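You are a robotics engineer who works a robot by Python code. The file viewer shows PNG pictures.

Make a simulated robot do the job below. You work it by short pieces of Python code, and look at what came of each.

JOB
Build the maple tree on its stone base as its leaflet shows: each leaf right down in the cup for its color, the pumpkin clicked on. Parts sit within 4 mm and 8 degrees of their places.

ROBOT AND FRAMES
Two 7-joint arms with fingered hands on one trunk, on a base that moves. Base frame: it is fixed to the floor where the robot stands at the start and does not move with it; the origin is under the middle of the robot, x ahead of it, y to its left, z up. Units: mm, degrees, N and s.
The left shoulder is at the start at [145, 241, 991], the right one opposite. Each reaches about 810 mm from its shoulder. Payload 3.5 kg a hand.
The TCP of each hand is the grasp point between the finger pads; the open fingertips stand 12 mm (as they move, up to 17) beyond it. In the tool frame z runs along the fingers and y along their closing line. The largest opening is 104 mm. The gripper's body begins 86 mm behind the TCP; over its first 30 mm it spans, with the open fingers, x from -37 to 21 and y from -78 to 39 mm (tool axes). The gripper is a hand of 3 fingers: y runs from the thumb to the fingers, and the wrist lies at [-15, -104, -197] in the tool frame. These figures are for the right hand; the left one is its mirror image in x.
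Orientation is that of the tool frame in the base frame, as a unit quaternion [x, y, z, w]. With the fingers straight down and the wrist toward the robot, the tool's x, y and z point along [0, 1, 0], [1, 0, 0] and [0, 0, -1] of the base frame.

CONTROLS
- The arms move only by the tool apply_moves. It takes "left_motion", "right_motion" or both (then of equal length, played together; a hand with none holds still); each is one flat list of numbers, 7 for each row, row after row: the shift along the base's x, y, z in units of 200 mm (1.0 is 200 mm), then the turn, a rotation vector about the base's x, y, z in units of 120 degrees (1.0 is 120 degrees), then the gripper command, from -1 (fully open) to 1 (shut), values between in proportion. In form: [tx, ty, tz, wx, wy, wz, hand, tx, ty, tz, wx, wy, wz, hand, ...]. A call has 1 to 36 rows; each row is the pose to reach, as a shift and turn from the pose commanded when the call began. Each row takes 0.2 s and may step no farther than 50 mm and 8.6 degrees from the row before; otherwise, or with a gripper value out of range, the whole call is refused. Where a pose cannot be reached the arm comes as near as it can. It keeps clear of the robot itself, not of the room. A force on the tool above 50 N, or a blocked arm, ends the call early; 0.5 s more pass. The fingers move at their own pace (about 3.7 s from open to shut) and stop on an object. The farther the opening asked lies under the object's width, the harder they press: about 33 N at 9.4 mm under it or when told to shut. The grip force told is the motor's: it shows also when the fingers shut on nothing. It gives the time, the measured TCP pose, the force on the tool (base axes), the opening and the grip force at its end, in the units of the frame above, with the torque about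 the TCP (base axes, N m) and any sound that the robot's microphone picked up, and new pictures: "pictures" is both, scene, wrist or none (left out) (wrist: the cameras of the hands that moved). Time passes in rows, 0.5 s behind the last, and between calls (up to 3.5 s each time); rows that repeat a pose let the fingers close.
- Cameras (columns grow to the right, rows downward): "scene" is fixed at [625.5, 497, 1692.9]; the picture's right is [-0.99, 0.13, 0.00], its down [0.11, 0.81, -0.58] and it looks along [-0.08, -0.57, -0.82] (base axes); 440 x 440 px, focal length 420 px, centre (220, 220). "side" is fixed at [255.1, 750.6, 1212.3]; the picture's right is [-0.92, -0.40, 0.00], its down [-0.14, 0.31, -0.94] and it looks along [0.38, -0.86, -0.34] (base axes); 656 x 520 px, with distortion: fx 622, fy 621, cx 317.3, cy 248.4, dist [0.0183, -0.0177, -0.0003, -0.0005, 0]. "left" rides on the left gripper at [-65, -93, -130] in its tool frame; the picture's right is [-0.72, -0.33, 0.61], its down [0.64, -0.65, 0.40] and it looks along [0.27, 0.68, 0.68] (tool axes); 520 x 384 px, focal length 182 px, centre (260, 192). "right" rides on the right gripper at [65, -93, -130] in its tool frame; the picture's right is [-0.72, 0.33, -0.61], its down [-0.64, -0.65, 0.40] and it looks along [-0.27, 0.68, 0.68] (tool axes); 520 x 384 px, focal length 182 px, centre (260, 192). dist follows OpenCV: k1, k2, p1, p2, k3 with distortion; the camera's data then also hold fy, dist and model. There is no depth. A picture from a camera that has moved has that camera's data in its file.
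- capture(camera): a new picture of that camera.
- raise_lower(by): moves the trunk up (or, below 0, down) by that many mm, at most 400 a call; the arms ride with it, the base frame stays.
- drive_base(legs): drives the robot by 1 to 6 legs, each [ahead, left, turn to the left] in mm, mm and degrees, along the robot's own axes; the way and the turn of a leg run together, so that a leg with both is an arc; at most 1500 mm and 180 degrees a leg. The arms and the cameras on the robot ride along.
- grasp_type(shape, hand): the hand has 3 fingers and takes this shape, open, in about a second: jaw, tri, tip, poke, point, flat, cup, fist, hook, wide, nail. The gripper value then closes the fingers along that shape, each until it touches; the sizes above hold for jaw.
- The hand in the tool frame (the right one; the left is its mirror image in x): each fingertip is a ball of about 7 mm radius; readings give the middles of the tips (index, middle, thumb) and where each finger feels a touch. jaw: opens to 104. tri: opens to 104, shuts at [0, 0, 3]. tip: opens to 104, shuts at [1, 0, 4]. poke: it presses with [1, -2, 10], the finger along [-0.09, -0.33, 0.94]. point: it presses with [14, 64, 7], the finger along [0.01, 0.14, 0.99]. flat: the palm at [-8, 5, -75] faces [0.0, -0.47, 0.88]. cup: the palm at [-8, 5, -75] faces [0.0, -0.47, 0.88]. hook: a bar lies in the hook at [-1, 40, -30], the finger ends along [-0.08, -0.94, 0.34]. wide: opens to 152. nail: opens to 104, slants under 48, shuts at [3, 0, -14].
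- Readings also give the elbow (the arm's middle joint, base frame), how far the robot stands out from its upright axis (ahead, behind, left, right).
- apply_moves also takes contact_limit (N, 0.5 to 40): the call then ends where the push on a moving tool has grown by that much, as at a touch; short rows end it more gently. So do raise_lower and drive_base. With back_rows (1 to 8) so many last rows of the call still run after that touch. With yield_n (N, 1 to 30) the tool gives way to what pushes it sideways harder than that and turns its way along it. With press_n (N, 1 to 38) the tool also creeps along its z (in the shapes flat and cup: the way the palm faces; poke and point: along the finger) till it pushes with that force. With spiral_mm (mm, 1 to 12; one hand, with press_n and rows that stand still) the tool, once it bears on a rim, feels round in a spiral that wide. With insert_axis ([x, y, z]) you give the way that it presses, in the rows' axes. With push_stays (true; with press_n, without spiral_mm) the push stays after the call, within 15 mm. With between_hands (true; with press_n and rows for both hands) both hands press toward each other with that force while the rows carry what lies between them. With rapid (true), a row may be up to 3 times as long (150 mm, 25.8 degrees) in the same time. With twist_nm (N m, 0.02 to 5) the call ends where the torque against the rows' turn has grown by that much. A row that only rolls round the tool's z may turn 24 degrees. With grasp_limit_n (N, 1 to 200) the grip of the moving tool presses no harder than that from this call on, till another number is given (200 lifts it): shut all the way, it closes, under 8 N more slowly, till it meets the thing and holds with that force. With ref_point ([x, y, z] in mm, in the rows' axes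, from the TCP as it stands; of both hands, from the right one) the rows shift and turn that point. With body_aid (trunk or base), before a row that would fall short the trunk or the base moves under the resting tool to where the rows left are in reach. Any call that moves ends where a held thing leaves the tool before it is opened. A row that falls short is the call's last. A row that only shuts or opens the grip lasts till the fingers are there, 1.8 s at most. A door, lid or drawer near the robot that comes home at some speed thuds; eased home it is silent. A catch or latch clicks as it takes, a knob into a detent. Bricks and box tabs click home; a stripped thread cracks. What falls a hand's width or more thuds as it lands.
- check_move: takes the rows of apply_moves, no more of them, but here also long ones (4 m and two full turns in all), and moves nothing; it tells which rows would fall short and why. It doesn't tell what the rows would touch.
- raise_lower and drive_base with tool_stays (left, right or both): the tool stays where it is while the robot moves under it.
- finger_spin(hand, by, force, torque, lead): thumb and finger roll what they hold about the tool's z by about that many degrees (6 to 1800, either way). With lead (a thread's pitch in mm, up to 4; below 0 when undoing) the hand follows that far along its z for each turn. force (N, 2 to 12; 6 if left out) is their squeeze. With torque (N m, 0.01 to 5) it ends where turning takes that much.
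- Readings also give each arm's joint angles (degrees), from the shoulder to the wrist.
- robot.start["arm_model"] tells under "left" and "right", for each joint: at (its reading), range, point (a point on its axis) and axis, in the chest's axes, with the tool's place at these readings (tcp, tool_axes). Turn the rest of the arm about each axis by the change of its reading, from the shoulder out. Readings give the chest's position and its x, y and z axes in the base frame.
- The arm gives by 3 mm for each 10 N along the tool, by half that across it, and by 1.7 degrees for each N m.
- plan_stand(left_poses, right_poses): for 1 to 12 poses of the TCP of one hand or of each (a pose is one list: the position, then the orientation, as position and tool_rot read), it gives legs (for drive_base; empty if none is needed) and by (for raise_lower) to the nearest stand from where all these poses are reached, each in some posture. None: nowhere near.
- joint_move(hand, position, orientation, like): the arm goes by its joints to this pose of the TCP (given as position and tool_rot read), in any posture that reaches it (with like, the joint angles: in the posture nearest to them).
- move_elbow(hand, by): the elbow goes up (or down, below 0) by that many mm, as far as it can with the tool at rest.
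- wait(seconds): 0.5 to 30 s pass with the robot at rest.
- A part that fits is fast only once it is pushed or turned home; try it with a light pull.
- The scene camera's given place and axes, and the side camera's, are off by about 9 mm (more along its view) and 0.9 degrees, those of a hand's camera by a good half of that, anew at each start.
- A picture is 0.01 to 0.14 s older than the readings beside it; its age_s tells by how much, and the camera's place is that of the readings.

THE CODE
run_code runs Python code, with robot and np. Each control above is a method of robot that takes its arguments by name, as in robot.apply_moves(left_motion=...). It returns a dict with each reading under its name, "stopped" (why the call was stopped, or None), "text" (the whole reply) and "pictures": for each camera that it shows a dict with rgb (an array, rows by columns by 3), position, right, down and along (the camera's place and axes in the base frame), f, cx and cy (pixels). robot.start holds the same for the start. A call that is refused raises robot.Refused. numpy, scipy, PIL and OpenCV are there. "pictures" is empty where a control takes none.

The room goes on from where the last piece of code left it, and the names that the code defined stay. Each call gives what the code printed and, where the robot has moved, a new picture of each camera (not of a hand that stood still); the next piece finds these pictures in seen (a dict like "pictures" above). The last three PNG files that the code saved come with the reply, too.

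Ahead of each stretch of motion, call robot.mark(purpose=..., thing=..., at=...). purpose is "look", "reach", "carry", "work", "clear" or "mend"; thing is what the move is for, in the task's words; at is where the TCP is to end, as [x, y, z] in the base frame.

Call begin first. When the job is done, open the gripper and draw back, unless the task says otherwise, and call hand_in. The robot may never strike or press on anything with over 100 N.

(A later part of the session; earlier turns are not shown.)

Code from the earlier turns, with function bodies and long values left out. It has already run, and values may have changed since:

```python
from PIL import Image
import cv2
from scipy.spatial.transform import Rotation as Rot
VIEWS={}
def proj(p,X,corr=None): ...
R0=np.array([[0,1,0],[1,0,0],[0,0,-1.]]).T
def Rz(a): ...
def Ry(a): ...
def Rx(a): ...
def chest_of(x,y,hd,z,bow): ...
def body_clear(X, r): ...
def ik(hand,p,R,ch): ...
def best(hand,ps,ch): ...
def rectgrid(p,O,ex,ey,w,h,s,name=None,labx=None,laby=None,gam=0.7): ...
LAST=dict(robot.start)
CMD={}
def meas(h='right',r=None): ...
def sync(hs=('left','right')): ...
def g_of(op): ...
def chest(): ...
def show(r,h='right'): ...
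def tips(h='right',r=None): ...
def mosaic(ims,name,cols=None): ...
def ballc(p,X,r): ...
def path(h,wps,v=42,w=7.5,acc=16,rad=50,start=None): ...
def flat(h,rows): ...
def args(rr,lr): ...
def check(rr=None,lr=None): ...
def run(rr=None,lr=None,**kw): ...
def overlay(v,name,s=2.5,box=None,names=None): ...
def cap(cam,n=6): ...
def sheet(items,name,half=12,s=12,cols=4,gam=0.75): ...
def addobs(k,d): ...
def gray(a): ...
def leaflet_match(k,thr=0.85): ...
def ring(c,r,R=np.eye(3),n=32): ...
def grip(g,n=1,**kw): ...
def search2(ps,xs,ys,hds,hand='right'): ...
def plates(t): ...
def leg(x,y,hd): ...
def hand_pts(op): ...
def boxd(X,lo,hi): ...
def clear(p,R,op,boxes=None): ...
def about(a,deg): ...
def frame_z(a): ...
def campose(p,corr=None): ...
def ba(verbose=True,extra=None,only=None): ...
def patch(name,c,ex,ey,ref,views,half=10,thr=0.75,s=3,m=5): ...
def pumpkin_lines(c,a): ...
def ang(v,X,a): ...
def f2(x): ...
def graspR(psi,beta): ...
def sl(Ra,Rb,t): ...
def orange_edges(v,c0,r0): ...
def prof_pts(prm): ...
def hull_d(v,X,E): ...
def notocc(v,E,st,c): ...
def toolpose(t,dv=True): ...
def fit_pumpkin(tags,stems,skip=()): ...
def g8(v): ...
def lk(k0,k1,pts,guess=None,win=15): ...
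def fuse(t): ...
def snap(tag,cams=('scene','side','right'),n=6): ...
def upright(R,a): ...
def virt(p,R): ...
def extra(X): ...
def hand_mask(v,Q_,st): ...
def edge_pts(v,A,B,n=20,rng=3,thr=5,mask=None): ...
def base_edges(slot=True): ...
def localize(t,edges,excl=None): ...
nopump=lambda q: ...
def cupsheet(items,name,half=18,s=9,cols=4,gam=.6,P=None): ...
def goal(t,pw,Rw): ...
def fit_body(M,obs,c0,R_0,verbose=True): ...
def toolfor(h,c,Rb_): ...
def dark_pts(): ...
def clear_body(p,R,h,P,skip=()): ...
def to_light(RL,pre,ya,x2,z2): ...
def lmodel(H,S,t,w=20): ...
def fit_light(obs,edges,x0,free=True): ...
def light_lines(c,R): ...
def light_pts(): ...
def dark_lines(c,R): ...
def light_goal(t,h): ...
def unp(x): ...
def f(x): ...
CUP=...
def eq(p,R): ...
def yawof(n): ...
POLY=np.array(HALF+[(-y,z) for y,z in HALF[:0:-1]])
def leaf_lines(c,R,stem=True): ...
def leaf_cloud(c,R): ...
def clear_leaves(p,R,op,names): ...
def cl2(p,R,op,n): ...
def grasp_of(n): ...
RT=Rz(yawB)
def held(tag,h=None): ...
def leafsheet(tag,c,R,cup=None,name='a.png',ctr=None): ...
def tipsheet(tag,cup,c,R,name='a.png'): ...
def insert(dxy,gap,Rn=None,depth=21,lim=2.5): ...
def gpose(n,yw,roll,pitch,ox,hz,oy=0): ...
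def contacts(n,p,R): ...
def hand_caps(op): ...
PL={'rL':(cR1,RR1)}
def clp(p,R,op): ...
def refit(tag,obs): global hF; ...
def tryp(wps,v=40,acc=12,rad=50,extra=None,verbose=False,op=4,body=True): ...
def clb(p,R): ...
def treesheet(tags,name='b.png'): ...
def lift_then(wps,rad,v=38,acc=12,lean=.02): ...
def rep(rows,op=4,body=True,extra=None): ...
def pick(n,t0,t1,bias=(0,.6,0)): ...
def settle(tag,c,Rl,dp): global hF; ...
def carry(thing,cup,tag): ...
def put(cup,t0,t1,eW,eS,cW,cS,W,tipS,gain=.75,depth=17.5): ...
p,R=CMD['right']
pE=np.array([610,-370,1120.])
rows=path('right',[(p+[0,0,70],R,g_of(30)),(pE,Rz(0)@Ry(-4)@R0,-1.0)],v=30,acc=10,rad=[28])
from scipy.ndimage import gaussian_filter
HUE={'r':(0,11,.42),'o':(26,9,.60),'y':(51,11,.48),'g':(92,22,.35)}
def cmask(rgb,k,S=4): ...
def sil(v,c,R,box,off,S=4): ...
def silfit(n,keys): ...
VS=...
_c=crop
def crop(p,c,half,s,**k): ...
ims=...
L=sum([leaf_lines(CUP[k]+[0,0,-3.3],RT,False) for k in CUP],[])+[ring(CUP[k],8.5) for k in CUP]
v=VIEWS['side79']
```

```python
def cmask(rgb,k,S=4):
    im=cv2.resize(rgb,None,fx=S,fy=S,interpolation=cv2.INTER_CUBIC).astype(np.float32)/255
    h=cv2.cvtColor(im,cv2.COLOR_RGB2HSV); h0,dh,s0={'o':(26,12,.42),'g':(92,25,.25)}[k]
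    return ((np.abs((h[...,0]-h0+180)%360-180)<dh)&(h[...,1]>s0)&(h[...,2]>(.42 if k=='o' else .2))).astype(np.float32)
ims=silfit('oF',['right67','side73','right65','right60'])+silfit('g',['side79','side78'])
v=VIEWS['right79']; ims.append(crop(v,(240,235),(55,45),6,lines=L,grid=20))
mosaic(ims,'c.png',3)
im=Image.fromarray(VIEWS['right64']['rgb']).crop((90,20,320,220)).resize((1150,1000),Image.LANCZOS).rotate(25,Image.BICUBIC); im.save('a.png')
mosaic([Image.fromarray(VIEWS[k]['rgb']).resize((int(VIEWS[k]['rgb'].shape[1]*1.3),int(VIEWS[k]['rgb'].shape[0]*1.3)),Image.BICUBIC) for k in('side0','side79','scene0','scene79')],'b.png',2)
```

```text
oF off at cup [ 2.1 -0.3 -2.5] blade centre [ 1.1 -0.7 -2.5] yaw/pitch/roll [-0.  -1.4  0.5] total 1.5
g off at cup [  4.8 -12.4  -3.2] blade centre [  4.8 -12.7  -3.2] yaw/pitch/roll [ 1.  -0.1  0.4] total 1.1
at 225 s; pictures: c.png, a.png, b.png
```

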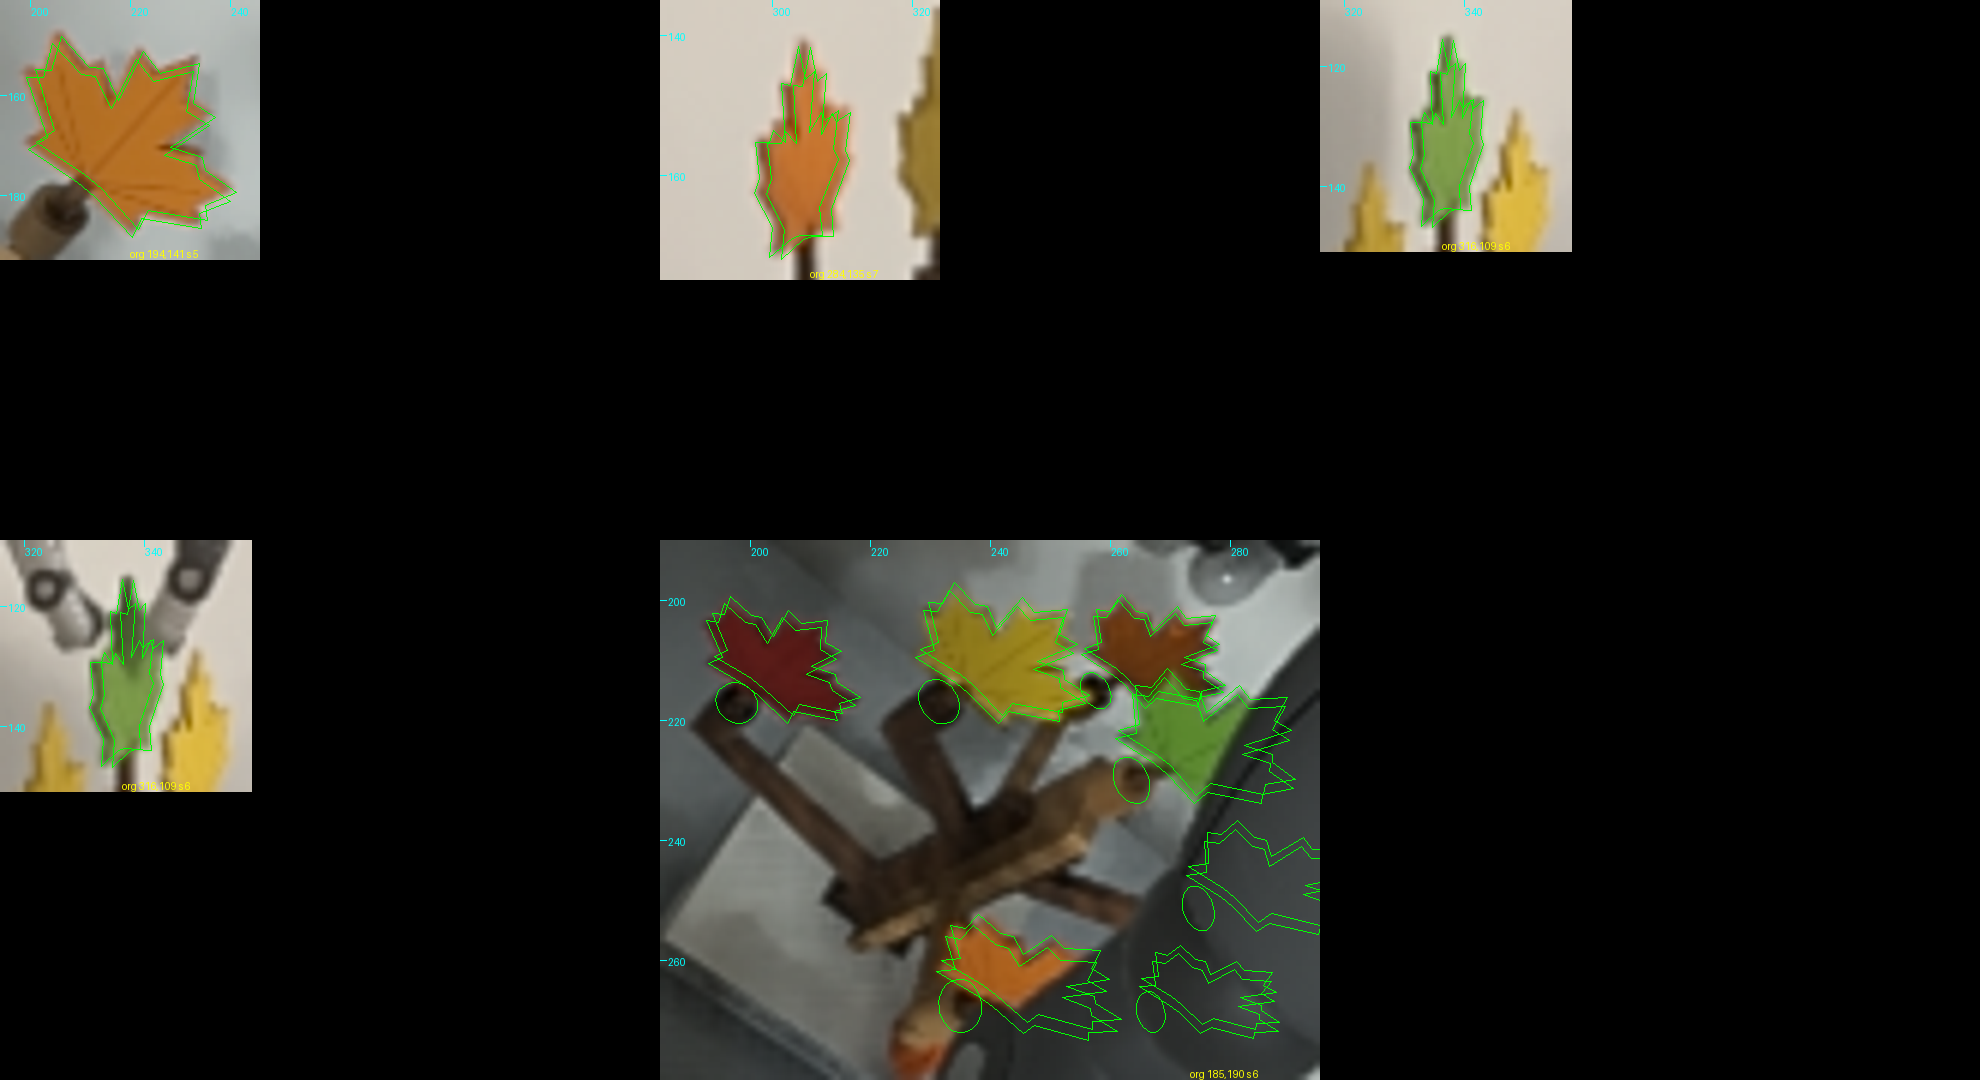

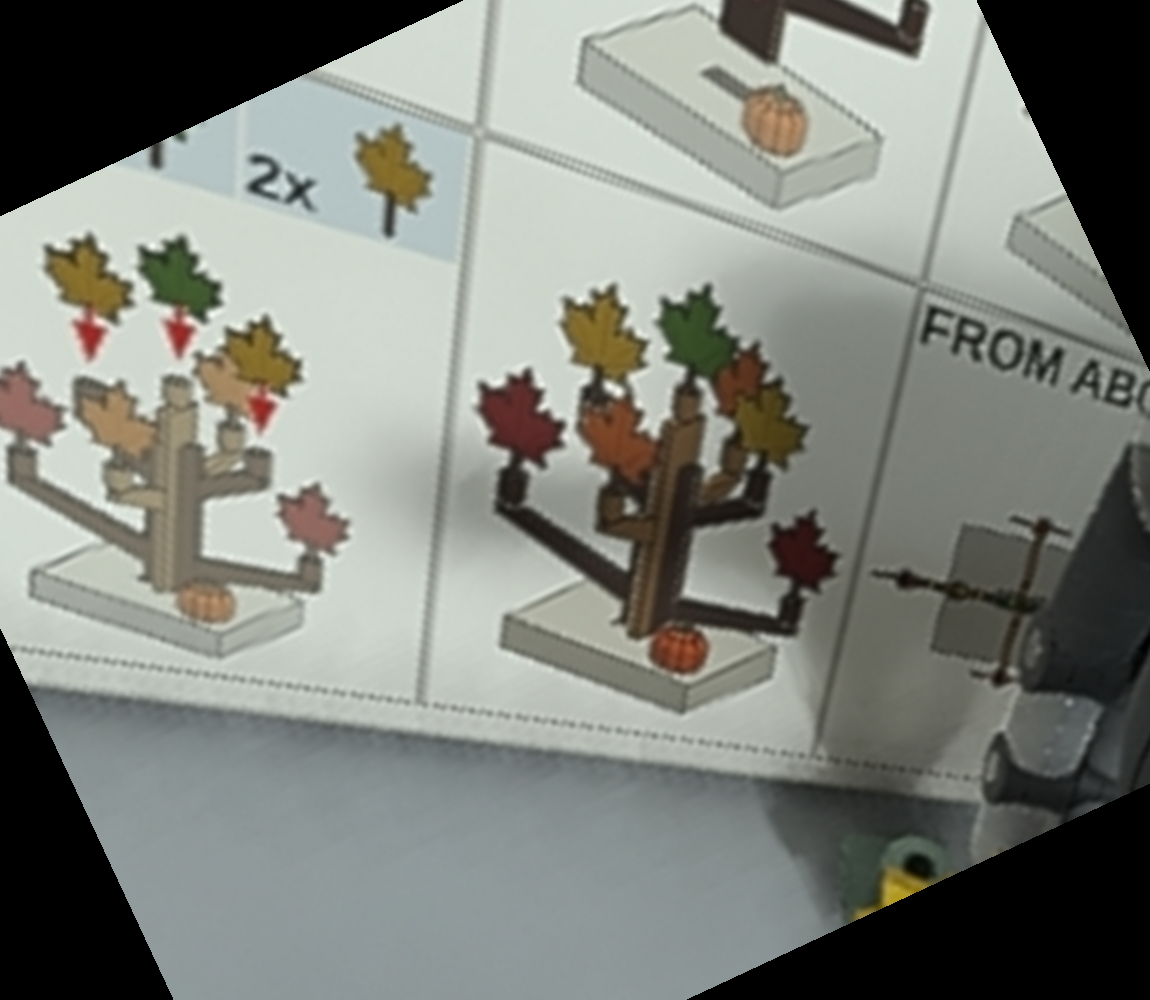

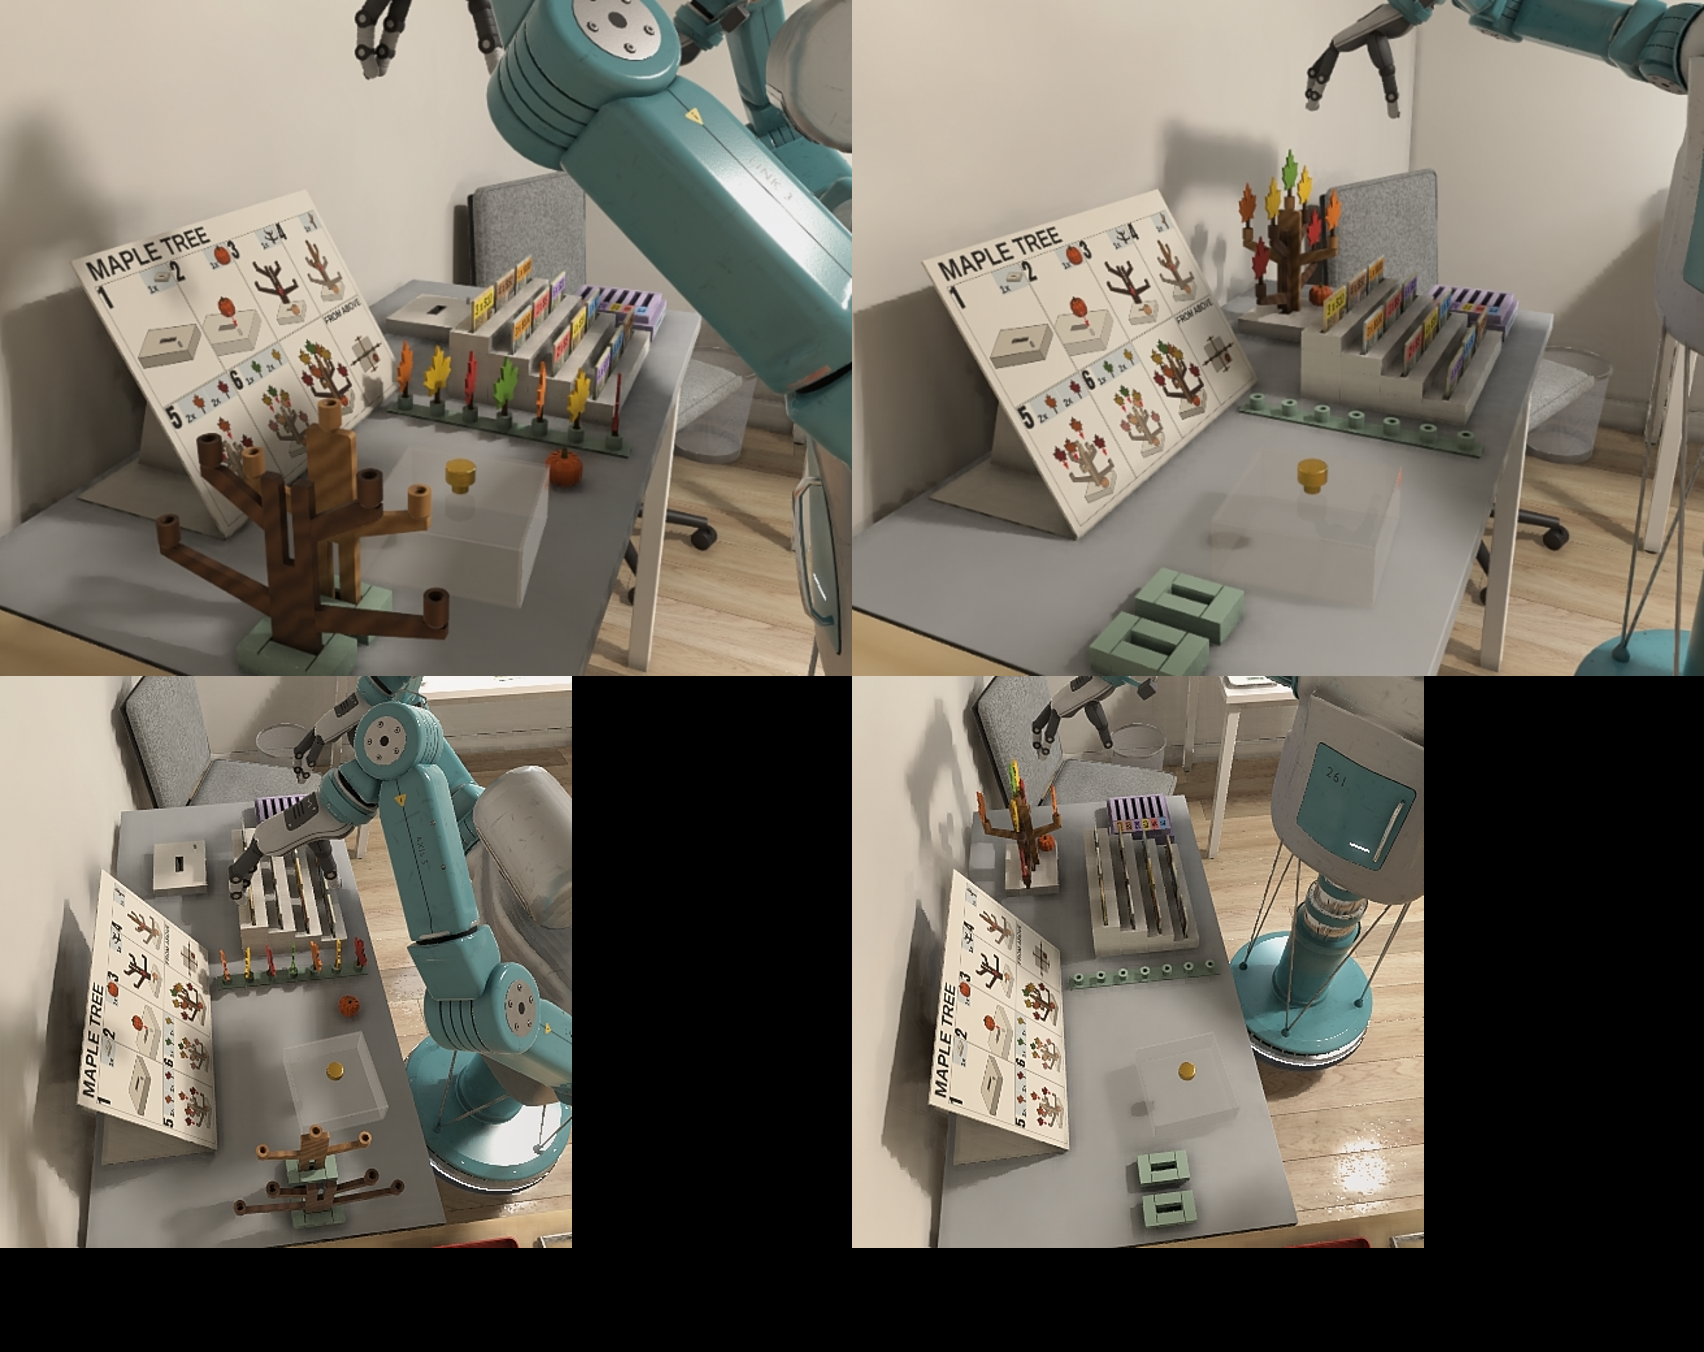

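Request:
hand_in()

```text
Handed in.
```

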